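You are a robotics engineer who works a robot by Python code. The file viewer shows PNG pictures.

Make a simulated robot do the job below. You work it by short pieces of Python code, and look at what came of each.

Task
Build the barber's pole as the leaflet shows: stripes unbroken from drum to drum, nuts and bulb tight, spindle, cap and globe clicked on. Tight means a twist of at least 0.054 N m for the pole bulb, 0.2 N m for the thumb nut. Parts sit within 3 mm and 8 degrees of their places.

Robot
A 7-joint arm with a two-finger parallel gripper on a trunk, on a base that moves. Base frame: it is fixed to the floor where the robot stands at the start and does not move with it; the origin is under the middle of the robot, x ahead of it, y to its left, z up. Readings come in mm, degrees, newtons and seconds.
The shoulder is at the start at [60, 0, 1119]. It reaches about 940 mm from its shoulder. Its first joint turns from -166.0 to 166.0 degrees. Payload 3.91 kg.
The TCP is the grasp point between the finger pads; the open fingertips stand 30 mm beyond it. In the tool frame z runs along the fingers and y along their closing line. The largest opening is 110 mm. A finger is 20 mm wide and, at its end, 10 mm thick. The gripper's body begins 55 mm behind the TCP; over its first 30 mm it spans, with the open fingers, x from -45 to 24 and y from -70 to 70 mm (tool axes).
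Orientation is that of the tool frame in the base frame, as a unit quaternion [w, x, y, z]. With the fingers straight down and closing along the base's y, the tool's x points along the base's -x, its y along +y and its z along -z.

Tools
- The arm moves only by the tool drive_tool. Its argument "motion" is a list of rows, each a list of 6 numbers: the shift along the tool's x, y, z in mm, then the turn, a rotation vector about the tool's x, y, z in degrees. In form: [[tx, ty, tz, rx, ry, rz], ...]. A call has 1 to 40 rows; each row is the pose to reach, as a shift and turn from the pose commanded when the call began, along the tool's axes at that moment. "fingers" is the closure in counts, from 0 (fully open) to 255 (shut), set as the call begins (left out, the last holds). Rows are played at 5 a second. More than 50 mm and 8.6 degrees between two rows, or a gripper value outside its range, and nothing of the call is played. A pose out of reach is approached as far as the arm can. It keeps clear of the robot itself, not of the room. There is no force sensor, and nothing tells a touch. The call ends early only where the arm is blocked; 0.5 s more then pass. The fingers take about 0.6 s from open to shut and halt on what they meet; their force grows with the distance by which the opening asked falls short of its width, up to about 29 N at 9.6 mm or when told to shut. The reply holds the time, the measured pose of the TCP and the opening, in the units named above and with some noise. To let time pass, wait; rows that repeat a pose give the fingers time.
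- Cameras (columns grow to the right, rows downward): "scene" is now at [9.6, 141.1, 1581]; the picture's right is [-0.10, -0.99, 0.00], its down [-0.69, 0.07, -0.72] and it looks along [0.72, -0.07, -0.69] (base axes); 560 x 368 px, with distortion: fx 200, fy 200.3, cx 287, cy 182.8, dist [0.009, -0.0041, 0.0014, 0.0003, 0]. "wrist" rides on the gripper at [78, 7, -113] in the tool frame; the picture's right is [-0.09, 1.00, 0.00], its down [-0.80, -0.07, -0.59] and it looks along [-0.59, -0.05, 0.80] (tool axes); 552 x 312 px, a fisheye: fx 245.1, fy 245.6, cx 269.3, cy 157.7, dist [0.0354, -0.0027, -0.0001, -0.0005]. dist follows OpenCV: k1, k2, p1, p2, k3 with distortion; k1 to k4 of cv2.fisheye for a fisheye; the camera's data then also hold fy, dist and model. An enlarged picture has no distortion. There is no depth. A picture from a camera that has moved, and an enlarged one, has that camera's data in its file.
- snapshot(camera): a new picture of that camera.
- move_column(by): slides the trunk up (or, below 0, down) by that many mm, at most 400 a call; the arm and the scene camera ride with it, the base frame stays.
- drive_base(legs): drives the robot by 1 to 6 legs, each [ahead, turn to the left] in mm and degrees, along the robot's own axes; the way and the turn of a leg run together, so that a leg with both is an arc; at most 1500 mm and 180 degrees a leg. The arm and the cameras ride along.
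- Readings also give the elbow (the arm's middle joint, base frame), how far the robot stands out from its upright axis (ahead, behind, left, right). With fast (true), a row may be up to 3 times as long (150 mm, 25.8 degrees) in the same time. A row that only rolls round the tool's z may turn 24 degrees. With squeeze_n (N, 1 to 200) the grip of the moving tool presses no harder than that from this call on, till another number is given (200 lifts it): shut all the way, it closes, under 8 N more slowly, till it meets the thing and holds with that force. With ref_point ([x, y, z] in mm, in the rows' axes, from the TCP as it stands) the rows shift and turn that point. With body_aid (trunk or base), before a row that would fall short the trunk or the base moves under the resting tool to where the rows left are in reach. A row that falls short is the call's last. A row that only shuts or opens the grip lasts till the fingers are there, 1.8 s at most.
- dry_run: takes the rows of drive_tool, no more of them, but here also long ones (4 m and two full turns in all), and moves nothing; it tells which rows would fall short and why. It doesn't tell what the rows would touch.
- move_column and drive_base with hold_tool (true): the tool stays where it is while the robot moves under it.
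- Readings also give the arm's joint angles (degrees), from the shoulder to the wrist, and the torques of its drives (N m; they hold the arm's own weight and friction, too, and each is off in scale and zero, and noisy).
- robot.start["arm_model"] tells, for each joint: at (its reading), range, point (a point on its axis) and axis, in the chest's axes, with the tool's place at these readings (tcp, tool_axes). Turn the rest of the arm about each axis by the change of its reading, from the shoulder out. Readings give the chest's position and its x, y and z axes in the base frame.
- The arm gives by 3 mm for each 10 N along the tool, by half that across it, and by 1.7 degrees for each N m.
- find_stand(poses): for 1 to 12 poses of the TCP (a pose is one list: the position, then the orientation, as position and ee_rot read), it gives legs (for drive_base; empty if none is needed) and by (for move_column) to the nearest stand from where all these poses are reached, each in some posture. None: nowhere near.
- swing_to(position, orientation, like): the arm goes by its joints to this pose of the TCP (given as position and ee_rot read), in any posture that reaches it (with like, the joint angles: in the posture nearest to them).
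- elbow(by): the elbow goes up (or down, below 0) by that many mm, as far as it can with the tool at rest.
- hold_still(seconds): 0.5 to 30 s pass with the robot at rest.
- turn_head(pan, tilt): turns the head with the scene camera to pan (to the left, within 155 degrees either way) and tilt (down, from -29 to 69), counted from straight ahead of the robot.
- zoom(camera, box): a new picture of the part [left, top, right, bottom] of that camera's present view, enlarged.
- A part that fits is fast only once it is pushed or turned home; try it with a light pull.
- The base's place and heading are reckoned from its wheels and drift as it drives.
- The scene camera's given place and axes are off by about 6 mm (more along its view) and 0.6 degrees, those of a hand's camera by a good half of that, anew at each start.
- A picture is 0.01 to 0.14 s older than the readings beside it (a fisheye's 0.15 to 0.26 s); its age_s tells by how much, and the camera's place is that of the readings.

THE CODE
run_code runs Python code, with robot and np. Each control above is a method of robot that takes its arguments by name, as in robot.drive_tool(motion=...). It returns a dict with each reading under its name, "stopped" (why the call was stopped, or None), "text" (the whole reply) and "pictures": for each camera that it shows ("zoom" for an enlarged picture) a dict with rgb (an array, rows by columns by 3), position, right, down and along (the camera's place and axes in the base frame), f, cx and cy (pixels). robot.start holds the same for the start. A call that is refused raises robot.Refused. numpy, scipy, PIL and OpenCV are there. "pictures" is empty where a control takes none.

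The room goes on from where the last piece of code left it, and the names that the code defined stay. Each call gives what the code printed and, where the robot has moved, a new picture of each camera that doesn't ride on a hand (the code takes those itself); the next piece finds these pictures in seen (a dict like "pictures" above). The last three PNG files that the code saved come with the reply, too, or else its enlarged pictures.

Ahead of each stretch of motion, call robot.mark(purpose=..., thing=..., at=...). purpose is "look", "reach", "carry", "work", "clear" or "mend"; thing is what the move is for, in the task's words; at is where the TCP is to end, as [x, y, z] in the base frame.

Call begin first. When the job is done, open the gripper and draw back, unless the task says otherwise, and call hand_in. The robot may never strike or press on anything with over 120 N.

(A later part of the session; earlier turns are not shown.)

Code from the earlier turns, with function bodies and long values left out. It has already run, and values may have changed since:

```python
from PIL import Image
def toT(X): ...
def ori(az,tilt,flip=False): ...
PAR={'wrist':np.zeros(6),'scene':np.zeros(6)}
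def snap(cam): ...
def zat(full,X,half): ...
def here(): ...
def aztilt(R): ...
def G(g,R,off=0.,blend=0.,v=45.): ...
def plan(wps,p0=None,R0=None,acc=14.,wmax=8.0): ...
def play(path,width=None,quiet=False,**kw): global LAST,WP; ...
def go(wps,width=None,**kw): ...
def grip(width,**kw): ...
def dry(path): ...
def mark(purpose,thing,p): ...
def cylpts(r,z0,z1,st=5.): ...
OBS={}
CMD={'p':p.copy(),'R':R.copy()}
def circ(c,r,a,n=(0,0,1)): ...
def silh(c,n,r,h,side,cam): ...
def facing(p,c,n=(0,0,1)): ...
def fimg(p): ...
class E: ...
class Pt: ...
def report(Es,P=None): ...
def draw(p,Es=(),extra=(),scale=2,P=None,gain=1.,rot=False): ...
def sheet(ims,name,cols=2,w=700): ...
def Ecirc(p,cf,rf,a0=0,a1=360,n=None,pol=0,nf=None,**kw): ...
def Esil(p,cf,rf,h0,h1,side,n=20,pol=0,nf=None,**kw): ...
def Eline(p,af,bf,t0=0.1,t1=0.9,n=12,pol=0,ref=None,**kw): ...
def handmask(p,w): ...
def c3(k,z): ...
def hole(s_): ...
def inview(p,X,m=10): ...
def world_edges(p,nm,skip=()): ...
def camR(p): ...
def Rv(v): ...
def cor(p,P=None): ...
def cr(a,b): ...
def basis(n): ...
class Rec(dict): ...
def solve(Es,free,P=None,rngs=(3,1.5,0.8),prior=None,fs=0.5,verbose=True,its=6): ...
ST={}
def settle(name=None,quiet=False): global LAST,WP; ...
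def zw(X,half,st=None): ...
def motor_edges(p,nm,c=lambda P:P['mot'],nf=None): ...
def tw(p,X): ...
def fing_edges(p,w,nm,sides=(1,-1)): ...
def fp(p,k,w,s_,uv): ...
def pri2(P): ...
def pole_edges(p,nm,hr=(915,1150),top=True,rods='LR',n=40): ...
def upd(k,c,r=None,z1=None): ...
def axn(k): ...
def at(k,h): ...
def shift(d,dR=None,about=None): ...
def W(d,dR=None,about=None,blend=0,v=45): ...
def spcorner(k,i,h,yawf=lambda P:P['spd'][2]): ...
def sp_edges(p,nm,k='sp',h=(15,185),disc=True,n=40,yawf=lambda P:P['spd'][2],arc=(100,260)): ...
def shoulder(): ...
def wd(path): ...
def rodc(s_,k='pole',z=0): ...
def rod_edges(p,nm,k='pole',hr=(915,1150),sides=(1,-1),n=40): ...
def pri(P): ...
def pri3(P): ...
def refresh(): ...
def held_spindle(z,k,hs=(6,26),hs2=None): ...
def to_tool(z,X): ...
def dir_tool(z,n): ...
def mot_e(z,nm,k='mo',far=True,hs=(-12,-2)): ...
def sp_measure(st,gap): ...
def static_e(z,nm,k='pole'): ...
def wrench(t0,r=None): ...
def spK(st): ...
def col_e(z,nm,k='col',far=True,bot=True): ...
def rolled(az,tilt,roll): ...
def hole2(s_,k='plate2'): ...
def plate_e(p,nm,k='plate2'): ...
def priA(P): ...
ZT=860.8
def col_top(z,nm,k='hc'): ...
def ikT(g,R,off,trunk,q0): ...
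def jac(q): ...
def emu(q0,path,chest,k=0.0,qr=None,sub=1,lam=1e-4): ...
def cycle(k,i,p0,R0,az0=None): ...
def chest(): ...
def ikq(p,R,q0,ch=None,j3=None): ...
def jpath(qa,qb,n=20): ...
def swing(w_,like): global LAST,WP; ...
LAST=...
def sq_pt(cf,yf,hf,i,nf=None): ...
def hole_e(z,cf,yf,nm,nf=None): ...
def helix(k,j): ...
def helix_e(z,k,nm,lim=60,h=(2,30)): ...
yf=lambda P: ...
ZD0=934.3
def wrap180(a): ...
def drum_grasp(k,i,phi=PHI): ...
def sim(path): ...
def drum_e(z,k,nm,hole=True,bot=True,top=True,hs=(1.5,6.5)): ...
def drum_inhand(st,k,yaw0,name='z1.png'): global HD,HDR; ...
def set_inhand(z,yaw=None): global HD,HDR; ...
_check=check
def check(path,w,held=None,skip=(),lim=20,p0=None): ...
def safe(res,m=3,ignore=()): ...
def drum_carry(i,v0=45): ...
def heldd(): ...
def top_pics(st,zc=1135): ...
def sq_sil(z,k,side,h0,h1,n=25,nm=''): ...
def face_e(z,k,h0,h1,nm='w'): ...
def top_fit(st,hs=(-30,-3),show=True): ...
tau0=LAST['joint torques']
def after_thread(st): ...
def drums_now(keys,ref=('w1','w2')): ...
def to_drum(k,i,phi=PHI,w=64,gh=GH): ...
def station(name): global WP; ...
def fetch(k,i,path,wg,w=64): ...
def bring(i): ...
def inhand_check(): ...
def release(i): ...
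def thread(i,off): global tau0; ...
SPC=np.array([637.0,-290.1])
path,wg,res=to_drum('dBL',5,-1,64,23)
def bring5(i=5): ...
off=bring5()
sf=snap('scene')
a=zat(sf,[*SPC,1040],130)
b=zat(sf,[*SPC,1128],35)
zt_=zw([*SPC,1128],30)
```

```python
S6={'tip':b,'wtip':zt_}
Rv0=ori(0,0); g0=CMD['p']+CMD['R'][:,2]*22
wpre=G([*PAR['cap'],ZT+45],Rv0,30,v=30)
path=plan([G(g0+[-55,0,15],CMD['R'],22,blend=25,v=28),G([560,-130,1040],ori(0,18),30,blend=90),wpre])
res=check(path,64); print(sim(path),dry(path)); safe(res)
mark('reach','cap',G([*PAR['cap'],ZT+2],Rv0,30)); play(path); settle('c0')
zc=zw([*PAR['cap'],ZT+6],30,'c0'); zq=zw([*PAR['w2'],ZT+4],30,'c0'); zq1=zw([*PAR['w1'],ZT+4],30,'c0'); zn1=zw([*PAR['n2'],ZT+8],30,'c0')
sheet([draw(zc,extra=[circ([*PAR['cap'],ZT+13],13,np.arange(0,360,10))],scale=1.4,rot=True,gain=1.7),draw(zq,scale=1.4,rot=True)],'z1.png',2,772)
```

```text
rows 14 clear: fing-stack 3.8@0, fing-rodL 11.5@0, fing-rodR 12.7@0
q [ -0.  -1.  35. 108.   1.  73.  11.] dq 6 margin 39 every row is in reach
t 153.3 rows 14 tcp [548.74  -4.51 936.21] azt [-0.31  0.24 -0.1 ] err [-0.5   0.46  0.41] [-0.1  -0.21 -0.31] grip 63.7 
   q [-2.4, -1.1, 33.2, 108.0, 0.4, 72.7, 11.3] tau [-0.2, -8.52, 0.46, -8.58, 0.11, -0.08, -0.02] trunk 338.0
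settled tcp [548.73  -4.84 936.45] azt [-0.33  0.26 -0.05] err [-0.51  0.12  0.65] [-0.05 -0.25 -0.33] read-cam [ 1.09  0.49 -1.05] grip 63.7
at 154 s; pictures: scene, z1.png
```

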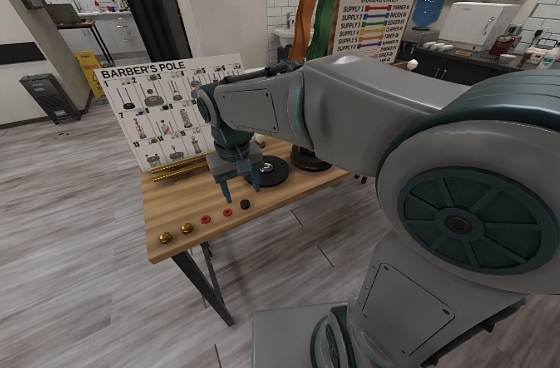

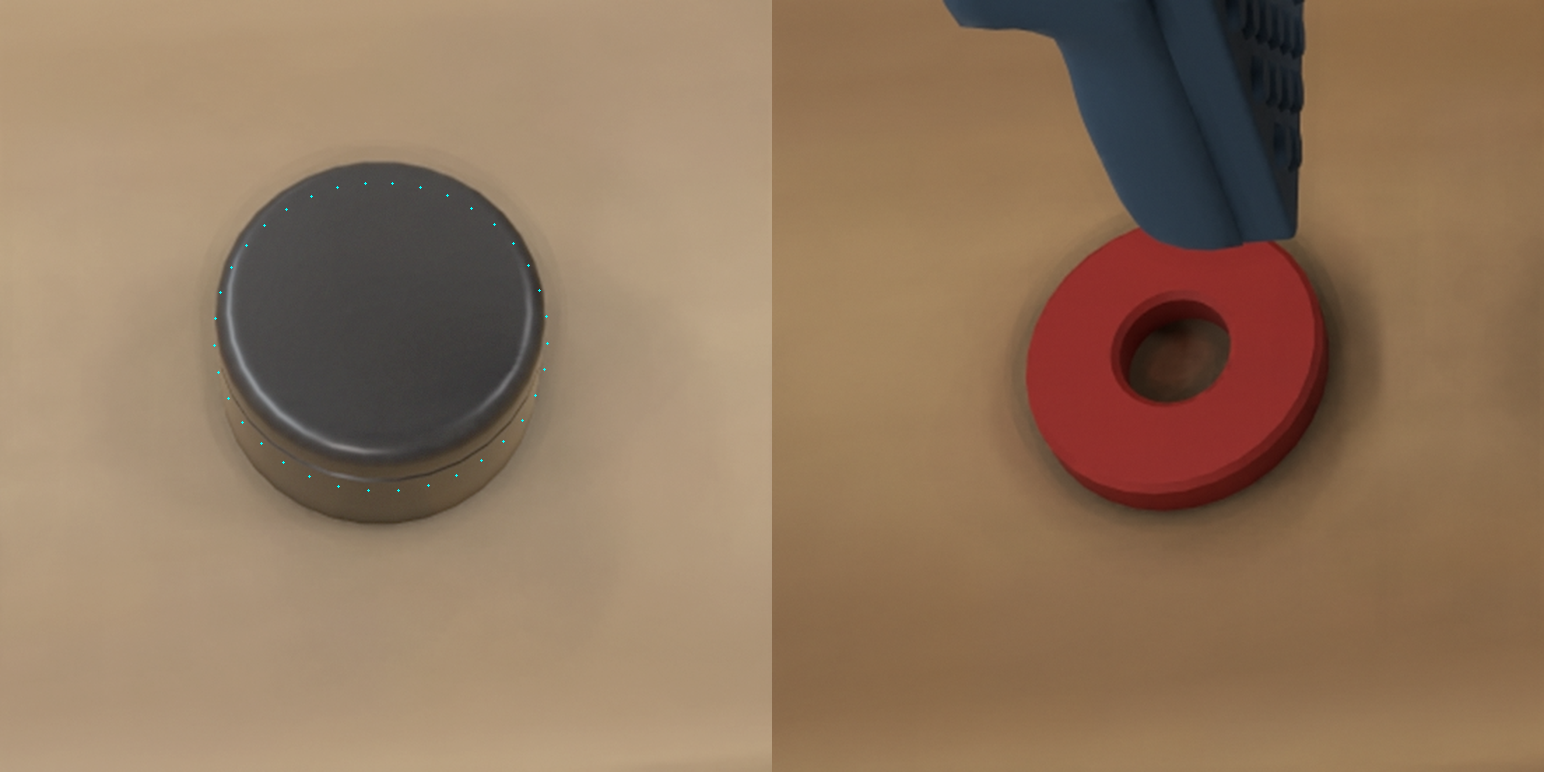

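```python
import inspect
names=['snap','zbox','zat','zw','cor','proj','onz','tri','vert','px','tool_of','tw','to_tool','dir_tool','E','Ecirc','Esil','Eline','Pt','axn','at','facing','rod_edges','solve','report','draw','sheet','circ','ori','rolled','G','W','plan','play','go','grip','settle','station','swing','mark','dry','sim','wd','check','safe','upd','wrench','cylpts','chest','ikq']
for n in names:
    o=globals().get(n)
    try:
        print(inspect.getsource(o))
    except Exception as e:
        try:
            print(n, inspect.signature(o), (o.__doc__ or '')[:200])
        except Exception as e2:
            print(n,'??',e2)
```

```text
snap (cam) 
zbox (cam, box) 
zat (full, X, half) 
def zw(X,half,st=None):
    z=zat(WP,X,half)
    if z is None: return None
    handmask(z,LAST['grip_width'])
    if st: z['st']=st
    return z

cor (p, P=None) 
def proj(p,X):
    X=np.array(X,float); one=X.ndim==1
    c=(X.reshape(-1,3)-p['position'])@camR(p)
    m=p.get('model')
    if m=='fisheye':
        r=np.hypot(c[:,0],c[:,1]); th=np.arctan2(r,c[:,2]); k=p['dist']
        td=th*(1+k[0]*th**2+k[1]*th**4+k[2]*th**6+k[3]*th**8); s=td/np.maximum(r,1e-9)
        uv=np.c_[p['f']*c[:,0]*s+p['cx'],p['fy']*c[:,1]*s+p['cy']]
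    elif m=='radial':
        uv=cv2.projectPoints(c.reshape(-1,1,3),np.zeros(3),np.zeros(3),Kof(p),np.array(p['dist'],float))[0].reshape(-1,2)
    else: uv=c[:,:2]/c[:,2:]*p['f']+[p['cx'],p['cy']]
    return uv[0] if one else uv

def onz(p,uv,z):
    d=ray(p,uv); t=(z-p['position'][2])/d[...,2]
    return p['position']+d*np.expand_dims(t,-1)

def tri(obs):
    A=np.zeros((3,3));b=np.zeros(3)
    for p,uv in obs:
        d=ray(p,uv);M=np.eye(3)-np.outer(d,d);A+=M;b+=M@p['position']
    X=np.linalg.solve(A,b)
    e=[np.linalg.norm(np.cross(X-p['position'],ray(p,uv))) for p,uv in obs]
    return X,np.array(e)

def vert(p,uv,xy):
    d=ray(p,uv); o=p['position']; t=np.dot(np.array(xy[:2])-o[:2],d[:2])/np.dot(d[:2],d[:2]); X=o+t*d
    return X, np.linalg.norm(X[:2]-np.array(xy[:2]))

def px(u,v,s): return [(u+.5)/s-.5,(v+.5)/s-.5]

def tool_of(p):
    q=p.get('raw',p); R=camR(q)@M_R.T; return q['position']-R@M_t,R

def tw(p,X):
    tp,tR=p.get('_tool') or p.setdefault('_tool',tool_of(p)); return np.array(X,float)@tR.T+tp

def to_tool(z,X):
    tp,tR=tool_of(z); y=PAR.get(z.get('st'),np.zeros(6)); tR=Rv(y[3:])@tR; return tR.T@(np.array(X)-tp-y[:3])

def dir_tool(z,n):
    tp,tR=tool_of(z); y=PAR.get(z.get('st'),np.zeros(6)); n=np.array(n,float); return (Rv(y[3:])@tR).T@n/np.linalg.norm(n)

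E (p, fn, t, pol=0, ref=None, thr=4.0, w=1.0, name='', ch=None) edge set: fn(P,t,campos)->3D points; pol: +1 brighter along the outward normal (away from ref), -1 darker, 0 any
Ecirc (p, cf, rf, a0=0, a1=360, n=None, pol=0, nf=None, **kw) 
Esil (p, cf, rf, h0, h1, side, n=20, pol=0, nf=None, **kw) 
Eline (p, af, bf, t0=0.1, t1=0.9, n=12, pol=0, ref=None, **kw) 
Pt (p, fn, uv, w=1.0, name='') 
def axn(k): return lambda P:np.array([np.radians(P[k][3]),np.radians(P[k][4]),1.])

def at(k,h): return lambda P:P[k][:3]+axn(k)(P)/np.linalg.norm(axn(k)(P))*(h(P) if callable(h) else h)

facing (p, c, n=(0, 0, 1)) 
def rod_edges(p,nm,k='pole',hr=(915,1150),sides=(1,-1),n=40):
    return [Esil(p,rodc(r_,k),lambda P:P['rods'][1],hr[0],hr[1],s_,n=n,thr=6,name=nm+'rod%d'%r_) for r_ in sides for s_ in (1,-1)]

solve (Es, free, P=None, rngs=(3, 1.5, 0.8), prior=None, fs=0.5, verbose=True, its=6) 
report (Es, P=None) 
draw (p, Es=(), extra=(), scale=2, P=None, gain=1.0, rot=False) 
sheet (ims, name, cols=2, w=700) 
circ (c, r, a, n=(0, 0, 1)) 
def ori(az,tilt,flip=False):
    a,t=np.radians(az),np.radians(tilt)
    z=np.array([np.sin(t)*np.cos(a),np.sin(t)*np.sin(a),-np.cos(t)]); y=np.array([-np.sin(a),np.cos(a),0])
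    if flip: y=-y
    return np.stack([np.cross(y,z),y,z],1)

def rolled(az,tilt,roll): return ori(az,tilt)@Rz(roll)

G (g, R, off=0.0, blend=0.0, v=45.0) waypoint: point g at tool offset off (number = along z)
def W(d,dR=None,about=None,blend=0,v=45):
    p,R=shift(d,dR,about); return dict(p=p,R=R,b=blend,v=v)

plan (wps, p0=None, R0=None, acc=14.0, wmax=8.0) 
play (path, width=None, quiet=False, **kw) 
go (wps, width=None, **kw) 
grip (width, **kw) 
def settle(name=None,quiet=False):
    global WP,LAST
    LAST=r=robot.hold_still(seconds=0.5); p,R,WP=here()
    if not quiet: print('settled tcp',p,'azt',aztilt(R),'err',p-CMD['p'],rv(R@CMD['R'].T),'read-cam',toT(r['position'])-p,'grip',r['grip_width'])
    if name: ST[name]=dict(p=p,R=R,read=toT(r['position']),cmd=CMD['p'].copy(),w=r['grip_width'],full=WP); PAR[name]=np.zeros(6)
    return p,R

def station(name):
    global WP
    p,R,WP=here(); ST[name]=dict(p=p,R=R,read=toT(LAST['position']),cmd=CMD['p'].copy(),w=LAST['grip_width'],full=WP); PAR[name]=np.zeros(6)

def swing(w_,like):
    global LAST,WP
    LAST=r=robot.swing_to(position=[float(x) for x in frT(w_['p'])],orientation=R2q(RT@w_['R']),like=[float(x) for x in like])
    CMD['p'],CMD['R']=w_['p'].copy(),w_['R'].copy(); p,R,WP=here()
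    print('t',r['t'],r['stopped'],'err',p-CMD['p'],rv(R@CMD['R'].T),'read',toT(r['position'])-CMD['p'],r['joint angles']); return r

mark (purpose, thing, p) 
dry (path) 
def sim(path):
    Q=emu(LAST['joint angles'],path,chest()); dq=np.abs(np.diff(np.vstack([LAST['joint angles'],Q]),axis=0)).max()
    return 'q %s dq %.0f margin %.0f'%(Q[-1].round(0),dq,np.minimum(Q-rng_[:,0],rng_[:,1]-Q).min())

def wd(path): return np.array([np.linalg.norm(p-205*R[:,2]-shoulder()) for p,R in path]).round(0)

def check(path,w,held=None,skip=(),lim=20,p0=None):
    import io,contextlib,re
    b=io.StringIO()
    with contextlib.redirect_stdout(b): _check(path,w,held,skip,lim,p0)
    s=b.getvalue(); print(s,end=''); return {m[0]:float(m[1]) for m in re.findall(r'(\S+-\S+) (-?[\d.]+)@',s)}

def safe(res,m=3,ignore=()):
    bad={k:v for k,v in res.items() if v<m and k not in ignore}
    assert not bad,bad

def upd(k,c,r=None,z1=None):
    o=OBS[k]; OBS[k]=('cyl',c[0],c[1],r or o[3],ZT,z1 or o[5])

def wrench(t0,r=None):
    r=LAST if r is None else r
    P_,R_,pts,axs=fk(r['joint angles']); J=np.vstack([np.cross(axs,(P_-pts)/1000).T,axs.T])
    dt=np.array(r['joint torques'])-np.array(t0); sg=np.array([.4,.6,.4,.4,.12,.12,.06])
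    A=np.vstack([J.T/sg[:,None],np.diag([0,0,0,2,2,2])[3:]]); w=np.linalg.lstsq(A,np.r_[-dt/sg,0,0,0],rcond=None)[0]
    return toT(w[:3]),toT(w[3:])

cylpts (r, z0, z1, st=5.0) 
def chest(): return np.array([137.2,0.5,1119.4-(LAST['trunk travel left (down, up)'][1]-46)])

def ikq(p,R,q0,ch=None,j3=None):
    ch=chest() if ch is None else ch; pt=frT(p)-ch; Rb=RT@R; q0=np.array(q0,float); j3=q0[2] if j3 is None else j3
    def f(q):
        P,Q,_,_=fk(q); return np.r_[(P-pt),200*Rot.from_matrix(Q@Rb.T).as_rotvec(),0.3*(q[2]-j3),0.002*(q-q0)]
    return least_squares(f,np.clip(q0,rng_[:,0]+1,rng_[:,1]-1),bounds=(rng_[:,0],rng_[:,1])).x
at 154 s; pictures: none, as the robot has not moved
```

```python
print({k:(np.round(v,2) if hasattr(v,'shape') else v) for k,v in PAR.items() if k in ('cap','w1','w2','n1','n2','pole','rods','plate2','c0','wrist','scene','bulb','globe','glass')})
print(OBS)
print(LAST['text'])
print(zc.keys(), zc['rgb'].shape)
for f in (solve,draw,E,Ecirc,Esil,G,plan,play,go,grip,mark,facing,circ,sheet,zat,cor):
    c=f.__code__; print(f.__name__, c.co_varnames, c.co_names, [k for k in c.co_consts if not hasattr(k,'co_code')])
from PIL import Image
Image.fromarray(zc['rgb']).save('zc.png')
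```

```text
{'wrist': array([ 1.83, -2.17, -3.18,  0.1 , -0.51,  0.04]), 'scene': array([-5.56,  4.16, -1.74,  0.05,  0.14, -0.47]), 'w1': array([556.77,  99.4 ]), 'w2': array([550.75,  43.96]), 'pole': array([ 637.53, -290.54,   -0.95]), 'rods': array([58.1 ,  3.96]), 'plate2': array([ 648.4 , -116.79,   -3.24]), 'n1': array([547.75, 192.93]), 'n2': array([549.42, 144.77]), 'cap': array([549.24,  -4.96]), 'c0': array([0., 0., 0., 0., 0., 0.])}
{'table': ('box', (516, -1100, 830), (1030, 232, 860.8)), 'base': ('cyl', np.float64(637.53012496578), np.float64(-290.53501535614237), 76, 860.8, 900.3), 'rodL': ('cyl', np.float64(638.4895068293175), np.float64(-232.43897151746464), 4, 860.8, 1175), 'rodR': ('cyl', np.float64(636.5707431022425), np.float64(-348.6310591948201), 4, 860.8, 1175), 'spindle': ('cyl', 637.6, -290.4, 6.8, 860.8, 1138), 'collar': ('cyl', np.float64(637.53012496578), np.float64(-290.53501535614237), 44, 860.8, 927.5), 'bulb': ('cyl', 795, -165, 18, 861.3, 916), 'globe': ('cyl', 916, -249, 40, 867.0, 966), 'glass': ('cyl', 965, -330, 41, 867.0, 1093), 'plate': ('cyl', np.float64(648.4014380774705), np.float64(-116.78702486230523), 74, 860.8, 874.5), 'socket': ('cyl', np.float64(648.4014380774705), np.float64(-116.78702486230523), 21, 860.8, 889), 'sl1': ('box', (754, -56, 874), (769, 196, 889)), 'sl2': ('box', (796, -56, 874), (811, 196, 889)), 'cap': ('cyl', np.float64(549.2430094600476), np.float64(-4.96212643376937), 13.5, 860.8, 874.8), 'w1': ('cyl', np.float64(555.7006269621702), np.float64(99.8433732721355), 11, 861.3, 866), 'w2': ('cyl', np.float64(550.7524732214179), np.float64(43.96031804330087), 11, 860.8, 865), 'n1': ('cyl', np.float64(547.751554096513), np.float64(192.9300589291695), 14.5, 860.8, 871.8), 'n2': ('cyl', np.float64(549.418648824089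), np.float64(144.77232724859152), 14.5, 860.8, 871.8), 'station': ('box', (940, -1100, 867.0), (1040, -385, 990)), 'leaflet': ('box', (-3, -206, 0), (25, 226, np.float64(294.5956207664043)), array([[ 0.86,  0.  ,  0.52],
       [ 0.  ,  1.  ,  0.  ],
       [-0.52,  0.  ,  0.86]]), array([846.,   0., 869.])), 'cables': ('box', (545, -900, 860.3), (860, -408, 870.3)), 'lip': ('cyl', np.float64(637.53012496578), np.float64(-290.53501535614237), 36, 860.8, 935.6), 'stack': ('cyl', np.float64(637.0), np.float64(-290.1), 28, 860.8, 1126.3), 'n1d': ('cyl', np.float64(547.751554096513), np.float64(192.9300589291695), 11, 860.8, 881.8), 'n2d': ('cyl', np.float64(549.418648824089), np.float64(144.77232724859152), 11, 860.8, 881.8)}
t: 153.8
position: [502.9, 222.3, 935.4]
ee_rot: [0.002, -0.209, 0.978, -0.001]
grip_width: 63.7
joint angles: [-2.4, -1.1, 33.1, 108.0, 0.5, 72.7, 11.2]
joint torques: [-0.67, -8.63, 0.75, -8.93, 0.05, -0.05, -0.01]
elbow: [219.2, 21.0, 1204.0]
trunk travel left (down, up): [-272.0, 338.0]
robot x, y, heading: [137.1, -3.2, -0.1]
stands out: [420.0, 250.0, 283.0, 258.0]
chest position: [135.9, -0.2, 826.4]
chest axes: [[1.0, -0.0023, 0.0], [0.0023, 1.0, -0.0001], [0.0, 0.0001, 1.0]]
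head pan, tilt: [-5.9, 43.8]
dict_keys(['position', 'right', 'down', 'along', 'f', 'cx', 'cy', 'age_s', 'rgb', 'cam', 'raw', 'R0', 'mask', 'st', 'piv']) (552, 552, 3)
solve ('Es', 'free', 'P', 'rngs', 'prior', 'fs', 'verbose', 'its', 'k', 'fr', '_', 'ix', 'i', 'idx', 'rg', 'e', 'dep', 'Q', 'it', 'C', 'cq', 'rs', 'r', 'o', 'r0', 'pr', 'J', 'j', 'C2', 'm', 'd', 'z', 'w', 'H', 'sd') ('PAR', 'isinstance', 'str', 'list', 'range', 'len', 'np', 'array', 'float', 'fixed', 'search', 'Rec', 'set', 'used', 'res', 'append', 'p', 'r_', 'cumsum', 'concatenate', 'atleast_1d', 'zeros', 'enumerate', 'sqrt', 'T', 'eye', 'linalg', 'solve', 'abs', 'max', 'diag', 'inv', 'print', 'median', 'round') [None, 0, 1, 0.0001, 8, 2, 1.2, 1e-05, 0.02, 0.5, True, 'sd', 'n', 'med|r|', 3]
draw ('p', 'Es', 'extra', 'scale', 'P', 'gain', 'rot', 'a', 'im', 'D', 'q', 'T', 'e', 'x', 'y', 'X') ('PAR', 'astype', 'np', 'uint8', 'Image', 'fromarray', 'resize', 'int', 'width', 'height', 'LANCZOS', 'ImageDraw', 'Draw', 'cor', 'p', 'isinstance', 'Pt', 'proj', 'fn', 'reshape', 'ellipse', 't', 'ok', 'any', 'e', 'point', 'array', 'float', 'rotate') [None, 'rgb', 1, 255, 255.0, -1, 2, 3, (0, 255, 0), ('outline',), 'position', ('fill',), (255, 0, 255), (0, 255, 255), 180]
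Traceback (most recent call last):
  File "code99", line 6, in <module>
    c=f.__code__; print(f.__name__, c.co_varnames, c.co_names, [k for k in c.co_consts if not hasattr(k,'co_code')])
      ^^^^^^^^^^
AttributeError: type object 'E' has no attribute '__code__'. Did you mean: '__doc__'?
at 154 s; pictures: none, as the robot has not moved
```

```python
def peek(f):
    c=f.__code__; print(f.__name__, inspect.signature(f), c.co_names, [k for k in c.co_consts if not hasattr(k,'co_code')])
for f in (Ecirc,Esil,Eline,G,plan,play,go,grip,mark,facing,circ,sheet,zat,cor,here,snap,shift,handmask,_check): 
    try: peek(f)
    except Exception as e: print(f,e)
im=draw(zc,[],[circ([549.24,-4.96,860.8],13,np.arange(0,360,10)),circ([549.24,-4.96,874.3],13,np.arange(0,360,10))],scale=2)
im.save('zc.png')
```

```text
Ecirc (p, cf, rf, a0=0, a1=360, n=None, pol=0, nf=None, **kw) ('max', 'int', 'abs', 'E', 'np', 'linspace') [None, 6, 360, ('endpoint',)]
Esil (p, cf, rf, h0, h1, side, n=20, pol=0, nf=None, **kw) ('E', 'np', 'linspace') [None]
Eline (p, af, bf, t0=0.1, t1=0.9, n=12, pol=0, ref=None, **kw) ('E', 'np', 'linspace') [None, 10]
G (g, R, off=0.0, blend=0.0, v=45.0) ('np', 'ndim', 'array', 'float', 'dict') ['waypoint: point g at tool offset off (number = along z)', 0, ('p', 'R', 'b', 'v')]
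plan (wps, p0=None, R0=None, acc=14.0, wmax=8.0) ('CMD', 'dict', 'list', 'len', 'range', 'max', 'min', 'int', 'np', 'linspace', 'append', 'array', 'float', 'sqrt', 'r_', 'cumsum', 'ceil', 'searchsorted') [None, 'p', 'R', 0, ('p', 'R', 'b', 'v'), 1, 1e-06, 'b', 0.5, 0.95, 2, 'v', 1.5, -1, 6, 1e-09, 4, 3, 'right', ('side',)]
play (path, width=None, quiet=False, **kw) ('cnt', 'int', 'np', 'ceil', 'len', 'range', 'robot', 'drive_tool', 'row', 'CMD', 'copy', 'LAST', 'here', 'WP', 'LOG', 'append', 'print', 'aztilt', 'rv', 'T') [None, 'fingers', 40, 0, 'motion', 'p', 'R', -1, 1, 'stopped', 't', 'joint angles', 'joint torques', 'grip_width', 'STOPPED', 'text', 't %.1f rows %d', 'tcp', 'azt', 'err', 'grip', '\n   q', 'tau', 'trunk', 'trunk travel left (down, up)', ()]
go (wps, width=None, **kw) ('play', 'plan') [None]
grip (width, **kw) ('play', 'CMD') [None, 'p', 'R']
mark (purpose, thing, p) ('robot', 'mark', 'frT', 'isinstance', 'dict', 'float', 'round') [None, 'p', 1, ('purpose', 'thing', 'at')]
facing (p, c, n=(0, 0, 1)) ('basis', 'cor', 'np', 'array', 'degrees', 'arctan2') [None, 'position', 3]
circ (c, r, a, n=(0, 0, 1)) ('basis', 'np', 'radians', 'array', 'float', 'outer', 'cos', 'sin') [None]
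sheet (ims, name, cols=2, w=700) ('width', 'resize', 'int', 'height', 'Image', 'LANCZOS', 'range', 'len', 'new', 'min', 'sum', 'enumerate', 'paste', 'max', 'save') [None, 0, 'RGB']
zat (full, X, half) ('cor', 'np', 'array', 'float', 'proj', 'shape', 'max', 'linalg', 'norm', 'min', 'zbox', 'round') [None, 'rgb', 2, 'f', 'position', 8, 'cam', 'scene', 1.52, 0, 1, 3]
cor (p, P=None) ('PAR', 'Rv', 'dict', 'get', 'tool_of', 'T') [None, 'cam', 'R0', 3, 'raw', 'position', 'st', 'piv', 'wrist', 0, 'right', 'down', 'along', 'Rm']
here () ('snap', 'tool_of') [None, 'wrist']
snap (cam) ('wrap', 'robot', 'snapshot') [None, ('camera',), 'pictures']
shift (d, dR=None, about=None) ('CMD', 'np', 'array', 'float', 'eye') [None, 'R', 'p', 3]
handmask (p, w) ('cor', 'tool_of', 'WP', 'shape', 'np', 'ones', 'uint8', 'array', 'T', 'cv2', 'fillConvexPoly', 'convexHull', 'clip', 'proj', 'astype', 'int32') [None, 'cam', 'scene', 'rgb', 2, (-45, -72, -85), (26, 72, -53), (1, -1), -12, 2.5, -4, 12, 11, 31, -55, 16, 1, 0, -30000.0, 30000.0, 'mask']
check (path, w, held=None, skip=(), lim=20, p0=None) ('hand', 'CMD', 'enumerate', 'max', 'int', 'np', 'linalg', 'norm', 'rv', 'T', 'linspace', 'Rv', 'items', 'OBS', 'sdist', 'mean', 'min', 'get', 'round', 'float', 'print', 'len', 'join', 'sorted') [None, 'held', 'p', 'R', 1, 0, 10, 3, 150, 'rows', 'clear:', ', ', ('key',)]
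at 154 s; pictures: zc.png
```

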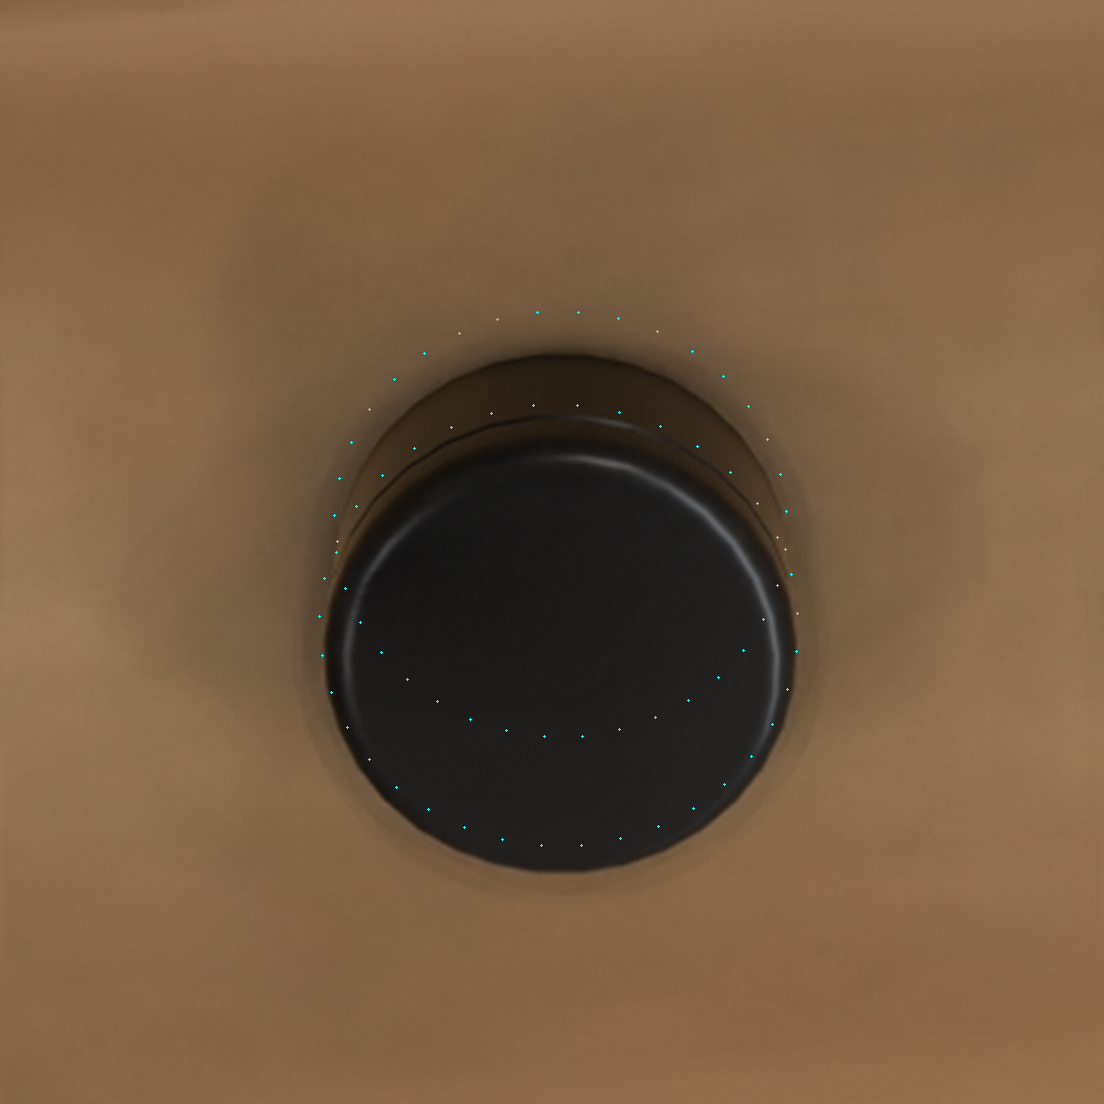

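```python
S=snap('scene'); zs=zat(S,[550,-5,868],28)
PAR['cap3']=np.array([551.8,-5.0]); PAR['capd']=np.array([13.,12.5,9.])
cb=lambda P:np.r_[P['cap3'],ZT]
ct=lambda P:np.r_[P['cap3'],ZT+P['capd'][1]]
rr=lambda P:P['capd'][0]
a=facing(zc,[551,-5,865])
Es=[Ecirc(zc,cb,rr,a-65,a+65,n=30,pol=1,name='bot'),Ecirc(zc,ct,rr,a+180-85,a+180+85,n=40,pol=1,name='top')]
solve(Es,['cap3',('capd',[0,1])],rngs=(2,1,.5)); report(Es)
print(PAR['cap3'],PAR['capd'])
ex=[circ(cb(PAR),rr(PAR),np.arange(0,360,10)),circ(ct(PAR),rr(PAR),np.arange(0,360,10))]
sheet([draw(zc,Es,ex),draw(zs,[],ex)],'a.png')
```

```text
cap3 [551.52  -5.14] sd [0.04 0.01]
capd [12.95 12.45  9.  ] sd [0.03 0.14]
n 70 med|r| 0.155
bot 30 mean -0.08 mad 0.21 | top 40 mean 0.02 mad 0.12 | 
[551.52  -5.14] [12.95 12.45  9.  ]
at 154 s; pictures: a.png
```

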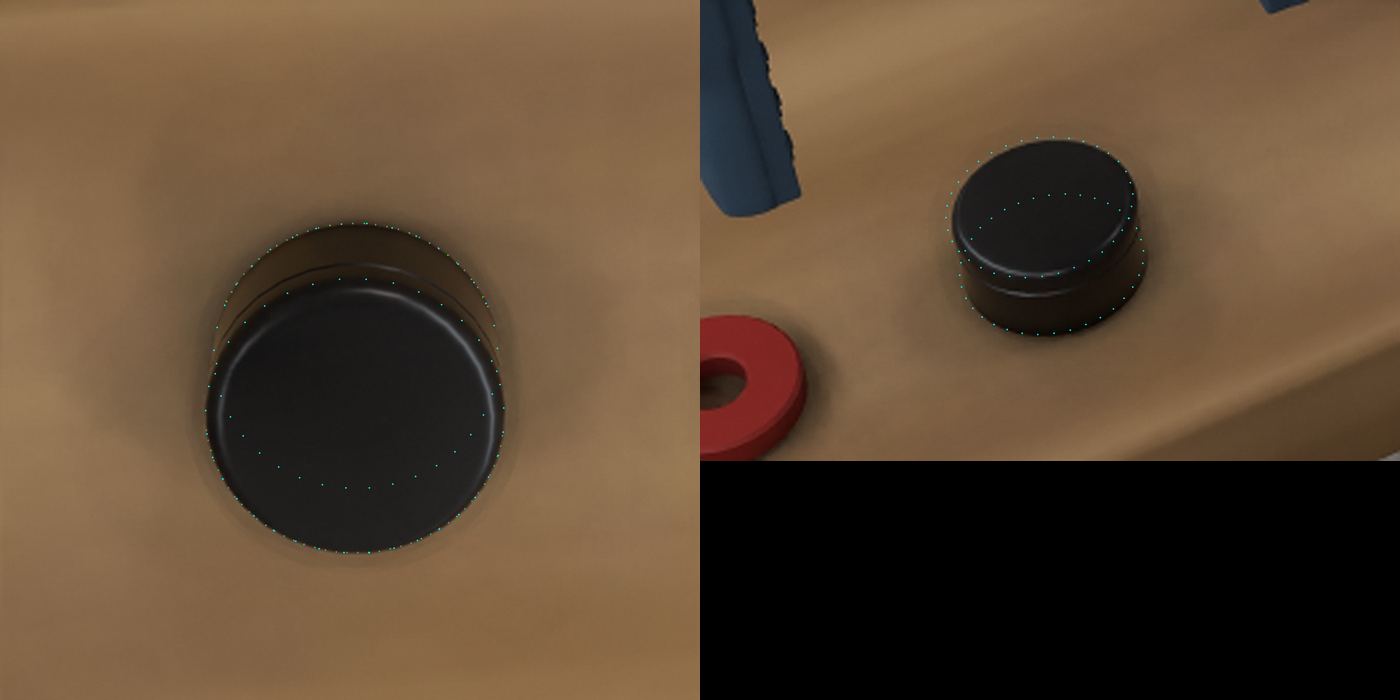

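```python
d=to_tool(zc,np.r_[PAR['cap3'],ZT]); print(d, CMD['p']+CMD['R']@d, ST['c0']['p'],ST['c0']['read'],CMD['p'])
tgt=CMD['p']+CMD['R']@d
upd('cap',tgt[:2])
w=G([ (tgt[0]+551.5)/2,(tgt[1]-5.14)/2,ZT+32.5],ori(0,0),0,v=25)
path=plan([w]); res=check(path,38); print(sim(path), w['p'])
for ch in (1000,1030,1070,1100):
    for az in (0,-20,-40):
        p=np.array([637.4,-290.4,1127.7+32.5]); R=ori(az,0)
        c=chest(); c[2]=ch
        q=ikq(p,R,LAST['joint angles'],c); print(ch,az,q.round(0), np.linalg.norm(p+[0,0,205]-np.array([180,-81,ch])).round(0))
```

```text
[-2.45 -0.22 75.66] [551.7   -5.18 860.14] [548.73  -4.84 936.45] [549.82  -4.35 935.4 ] [549.24  -4.96 935.8 ]
rows 4 clear: fing-table 2.5@3, fing-cap 5.5@3, fing-w2 9.1@3
q [ -3.   1.  33. 113.  -1.  66.  12.] dq 2 margin 34 [551.6   -5.16 893.3 ]
1000 0 [ 24.  20.  33.  76. -11.  87. -16.] 622.0
1000 -20 [ 24.  20.  33.  76. -11.  87.   4.] 622.0
1000 -40 [ 24.  20.  33.  76. -11.  87.  24.] 622.0
1030 0 [ 25.  20.  33.  81. -11.  82. -16.] 605.0
1030 -20 [ 25.  20.  33.  81. -11.  82.   4.] 605.0
1030 -40 [ 25.  20.  33.  81. -11.  82.  24.] 605.0
1070 0 [ 25.  21.  33.  87. -12.  76. -15.] 583.0
1070 -20 [ 25.  21.  33.  87. -12.  76.   5.] 583.0
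1070 -40 [ 25.  21.  33.  87. -12.  76.  25.] 583.0
1100 0 [ 25.  22.  33.  90. -12.  72. -14.] 569.0
1100 -20 [ 25.  22.  33.  90. -12.  72.   6.] 569.0
1100 -40 [ 25.  22.  33.  90. -12.  72.  26.] 569.0
at 154 s; pictures: none, as the robot has not moved
```

```python
w=G([551.6,-5.16,ZT+33.0],ori(0,0),0,v=25)
path=plan([w]); 
mark('reach','black cap',w)
play(path,38)
grip(0,squeeze_n=200)
station('c1')
zc1=zw([551.5,-5.1,868],30,'c1'); S=snap('scene'); zs1=zat(S,[551.5,-5.1,872],35)
ex=[circ(cb(PAR),rr(PAR),np.arange(0,360,10)),circ(ct(PAR),rr(PAR),np.arange(0,360,10))]
sheet([draw(zc1,[],ex),draw(zs1,[],ex)],'a.png')
```

```text
t 155.0 rows 4 tcp [550.38  -5.   893.85] azt [0.1  0.18 0.02] err [-1.22  0.16  0.05] [0.02 0.18 0.1 ] grip 40.0 
   q [-3.1, 1.6, 33.4, 112.6, -0.9, 66.2, 12.2] tau [-0.46, -8.97, 0.81, -8.67, 0.04, -0.02, -0.01] trunk 338.0
t 155.6 rows 1 tcp [551.71  -6.76 894.03] azt [0.07 0.22 0.12] err [ 0.11 -1.6   0.23] [0.12 0.19 0.07] grip 25.3 
   q [-3.1, 1.6, 33.4, 112.5, -0.8, 66.3, 12.2] tau [-0.52, -9.25, 1.03, -8.8, 0.08, 0.05, 0.09] trunk 338.0
at 156 s; pictures: scene, a.png
```

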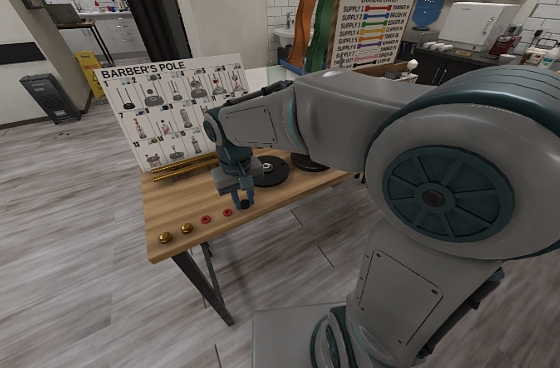

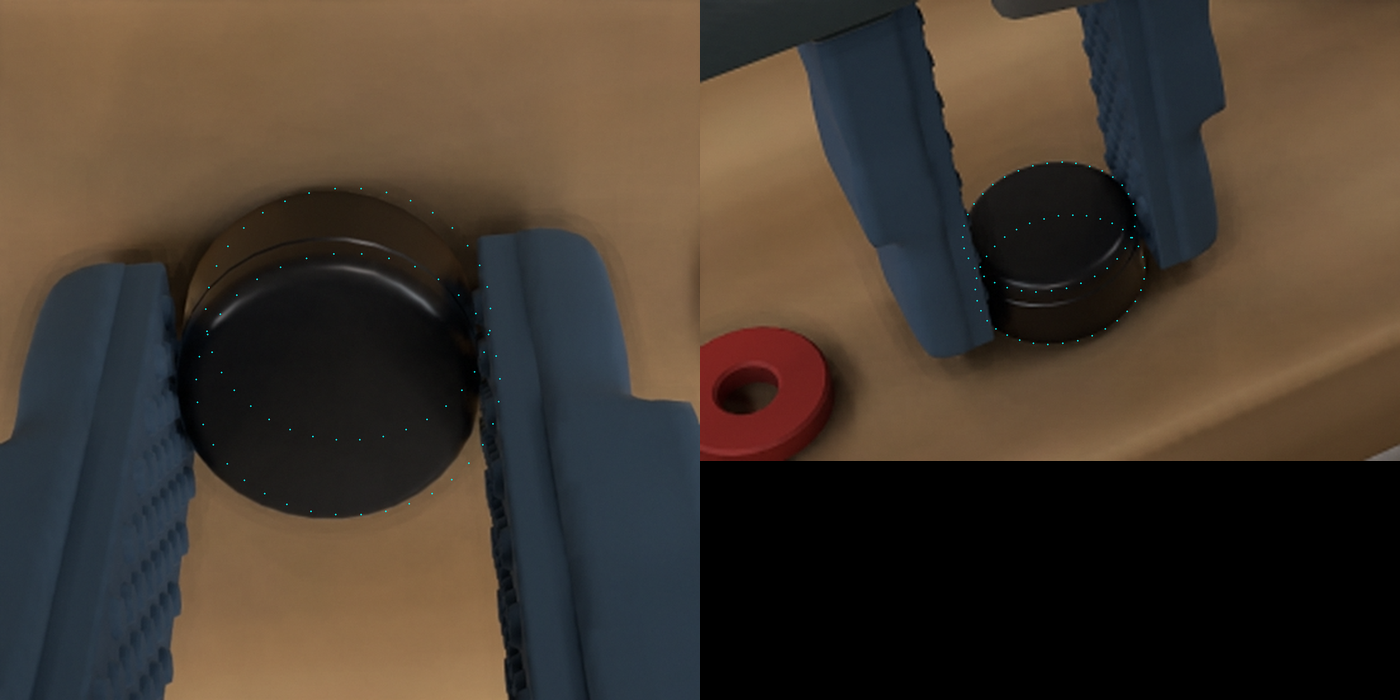

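```python
mark('carry','black cap',np.array([637.2,-290.3,1180]))
z0=toT(LAST['position'])[2]; tr0=LAST['trunk travel left (down, up)'][1]
LAST=robot.move_column(by=242); print(LAST['text'])
dz=tr0-LAST['trunk travel left (down, up)'][1]; print(dz)
CMD['p']=CMD['p']+[0,0,dz]
p,R,WP=here(); print(p,CMD['p'],aztilt(R), chest())
wps=[G([585,-255,1180],ori(0,0),0,blend=50),G([637.2,-290.3,1178],ori(0,0),0,v=30)]
held=cylpts(13,33-14,33)
path=plan(wps); res=check(path,26,held,skip=('cap',)); print(sim(path)); print(dry(path))
```

```text
t: 159.1
position: [505.5, 221.8, 1135.7]
ee_rot: [-0.001, -0.213, 0.977, 0.0]
grip_width: 25.3
joint angles: [-3.1, 1.4, 33.2, 112.5, -0.7, 66.5, 12.0]
joint torques: [-0.65, -9.03, 0.88, -8.66, 0.04, 0.05, 0.03]
elbow: [234.6, 22.5, 1446.7]
trunk travel left (down, up): [-514.0, 96.0]
robot x, y, heading: [137.1, -3.2, -0.1]
stands out: [425.0, 250.0, 284.0, 258.0]
chest position: [137.0, -0.1, 1066.3]
chest axes: [[1.0, -0.0023, 0.0], [0.0023, 1.0, -0.0002], [0.0, 0.0002, 1.0]]
head pan, tilt: [-5.9, 43.8]
242.0
[ 551.63   -6.13 1134.26] [ 551.6    -5.16 1135.8 ] [0.04 0.19 0.1 ] [ 137.2    0.5 1069.4]
rows 10 clear: held-spindle 7.3@8, fing-spindle 10.3@8, fing-rodL 15.7@8, held-stack 18.7@9
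q [ 13.  19.  17.  84.  -6.  78. -20.] dq 6 margin 34
every row is in reach
at 159 s; pictures: scene
```

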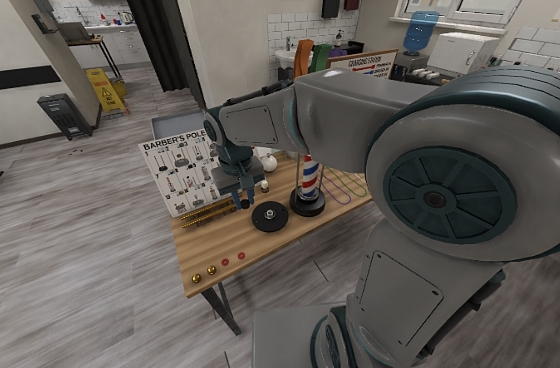

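```python
wps=[G([585,-255,1190],ori(0,0),0,blend=50),G([637.2,-290.3,1184],ori(0,0),0,v=30)]
path=plan(wps); res=check(path,26,held,skip=('cap',)); safe(res,5)
play(path)
settle('c2')
z1=zw([637.4,-290.4,1143],42,'c2'); S=snap('scene'); z2=zat(S,[637.4,-290.4,1143],36)
aa=np.arange(0,360,10)
cc=CMD['p']+[0,0,-33]
ex=[circ(cc,13,aa),circ([637.4,-290.4,1137],3.5,aa[::2]),circ([637.4,-290.4,1126.7],28,aa)]
sheet([draw(z1,[],ex),draw(z2,[],ex)],'a.png')
```

```text
rows 10 clear: held-spindle 13.9@8, fing-spindle 16.9@8, fing-rodL 18.7@8
t 161.6 rows 10 tcp [ 638.06 -289.56 1183.69] azt [0.12 0.17 0.06] err [ 0.86  0.74 -0.31] [0.06 0.15 0.12] grip 25.3 
   q [14.0, 19.0, 18.8, 82.8, -6.1, 79.4, -19.6] tau [-0.83, -16.45, 1.86, -8.63, 0.0, -0.12, 0.06] trunk 96.0
settled tcp [ 637.67 -289.38 1183.83] azt [0.12 0.13 0.05] err [ 0.47  0.92 -0.17] [0.05 0.12 0.12] read-cam [ 0.06  0.99 -1.03] grip 25.3
at 162 s; pictures: scene, a.png
```

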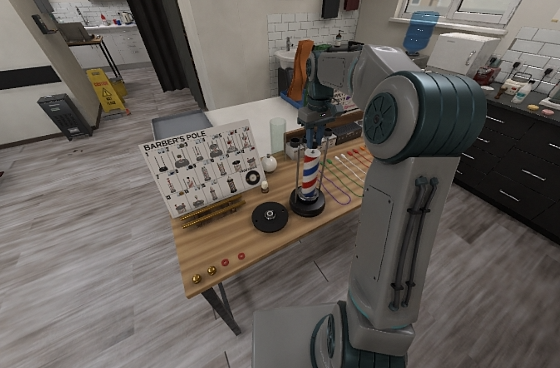

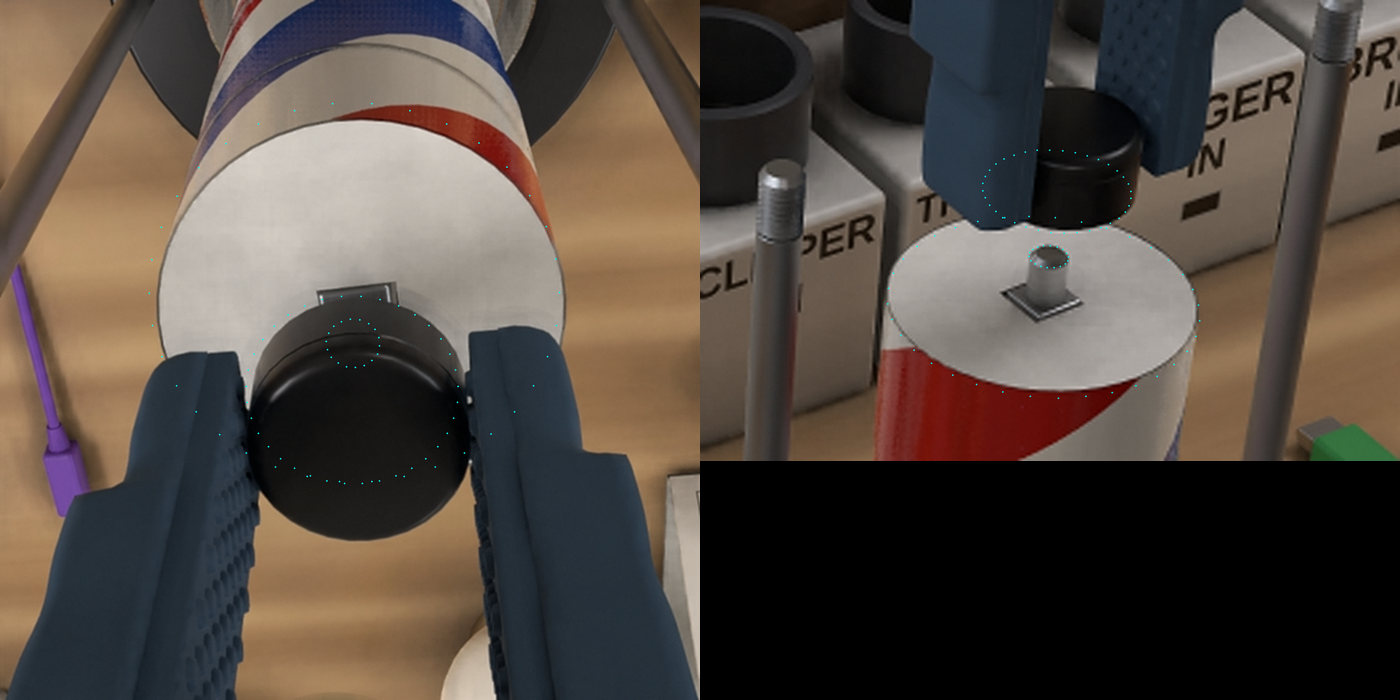

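```python
z2['st']='c2s'; PAR['c2s']=np.zeros(6); z2['piv']=np.array([637.4,-290.4,1140.]); print(z2.get('piv'), z1.get('piv'))
PAR['dt']=np.array([638.8,-290.0,1127.5]); PAR['hc']=np.array([637.6,-289.8,1151.]); PAR['pin']=np.array([0,0,10.3])
dtc=lambda P:P['dt']; hb=lambda P:P['hc']; ht=lambda P:P['hc']+[0,0,12.45]
a1=facing(z1,PAR['dt']); a2=facing(z2,PAR['dt'])
r28=lambda P:27.9; r13=lambda P:12.95
Es=[Ecirc(z1,dtc,r28,a1-95,a1+95,n=50,pol=-1,name='w_drum'),
    Ecirc(z1,hb,r13,a1-70,a1-25,n=12,pol=1,name='w_cb'),Ecirc(z1,hb,r13,a1+25,a1+70,n=12,pol=1,name='w_cb2'),Ecirc(z1,ht,r13,a1+180-70,a1+180+70,n=30,pol=1,name='w_ct'),
    Ecirc(z2,dtc,r28,a2-130,a2+130,n=60,pol=-1,name='s_drum'),
    Ecirc(z2,hb,r13,a2-15,a2+65,n=20,pol=1,name='s_cb'),Ecirc(z2,hb,r13,a2-65,a2+15,n=20,pol=1,name='s_cb2')]
sheet([draw(z1,Es),draw(z2,Es)],'a.png')
```

```text
[ 637.4 -290.4 1140. ] [ 637.67 -289.38 1183.83]
at 162 s; pictures: a.png
```

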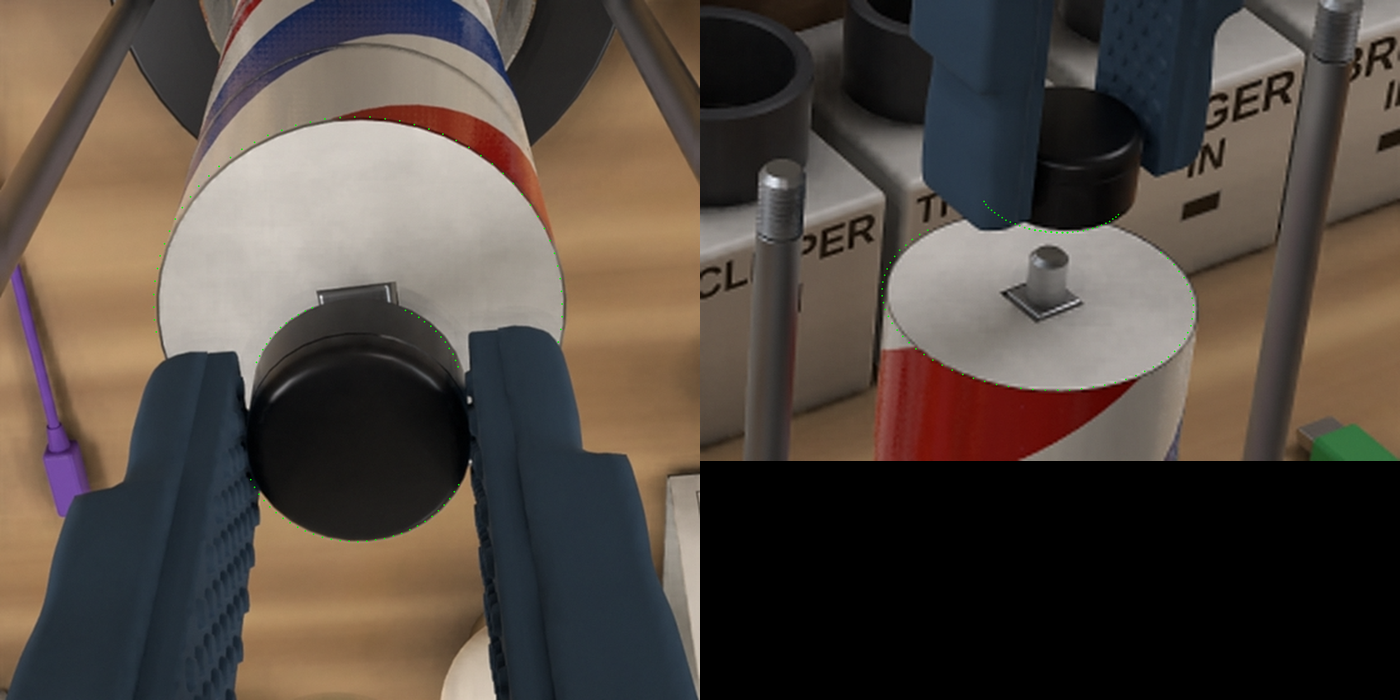

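```python
Es=[Ecirc(z1,dtc,r28,a1-95,a1+95,n=50,pol=-1,name='w_drum'),
    Ecirc(z1,hb,r13,a1-70,a1-25,n=12,pol=1,name='w_cb'),Ecirc(z1,hb,r13,a1+25,a1+70,n=12,pol=1,name='w_cb2'),Ecirc(z1,ht,r13,a1+180-70,a1+180+70,n=30,pol=1,name='w_ct'),
    Ecirc(z2,dtc,r28,a2-130,a2+130,n=60,pol=-1,name='s_drum'),
    Ecirc(z2,hb,r13,a2-15,a2+70,n=20,pol=1,name='s_cb'),Ecirc(z2,ht,r13,a2+140,a2+195,n=12,pol=1,name='s_ct')]
pinb=lambda P:P['dt']+[P['pin'][0],P['pin'][1],0]
Es+=[Esil(z2,pinb,lambda P:3.5,3,8.5,s_,n=10,pol=1,name='pin%d'%s_) for s_ in (1,-1)]
solve(Es,['dt','hc',('c2s',[0,1,2])],rngs=(2,1,.5),prior={'c2s':np.array([2,2,2,1,1,1.])}) if False else None
try:
    solve(Es[:-2],['dt','hc',('c2s',[0,1,2])],rngs=(2,1,.5))
except Exception as e: print(e)
report(Es)
print('cap - drum',PAR['hc']-PAR['dt'],'cap in tool',to_tool(z1,PAR['hc']))
ex=[circ(pinb(PAR)+[0,0,9.3],3.5,aa[::2]),circ(pinb(PAR)+[0,0,1],3.5,aa[::2])]
sheet([draw(z1,Es),draw(z2,Es,ex)],'a.png',w=900)
```

```text
dt [ 639.83 -289.68 1125.78] sd [0.03 0.02 0.1 ]
hc [ 637.44 -289.5  1150.97] sd [0.07 0.03 0.11]
c2s [-2.24  3.87  1.67  0.    0.    0.  ] sd [0.33 0.28 0.3 ]
n 173 med|r| 0.173
w_drum 47 mean 0.01 mad 0.13 | w_cb 5 mean -0.07 mad 0.07 | w_cb2 9 mean 0.04 mad 0.15 | w_ct 20 mean -0.04 mad 0.07 | s_drum 60 mean 0.13 mad 0.23 | s_cb 20 mean -0.57 mad 0.57 | s_ct 12 mean -0.58 mad 0.58 | 
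cap - drum [-2.39  0.18 25.2 ] cap in tool [ 0.16 -0.15 32.86]
at 162 s; pictures: a.png
```

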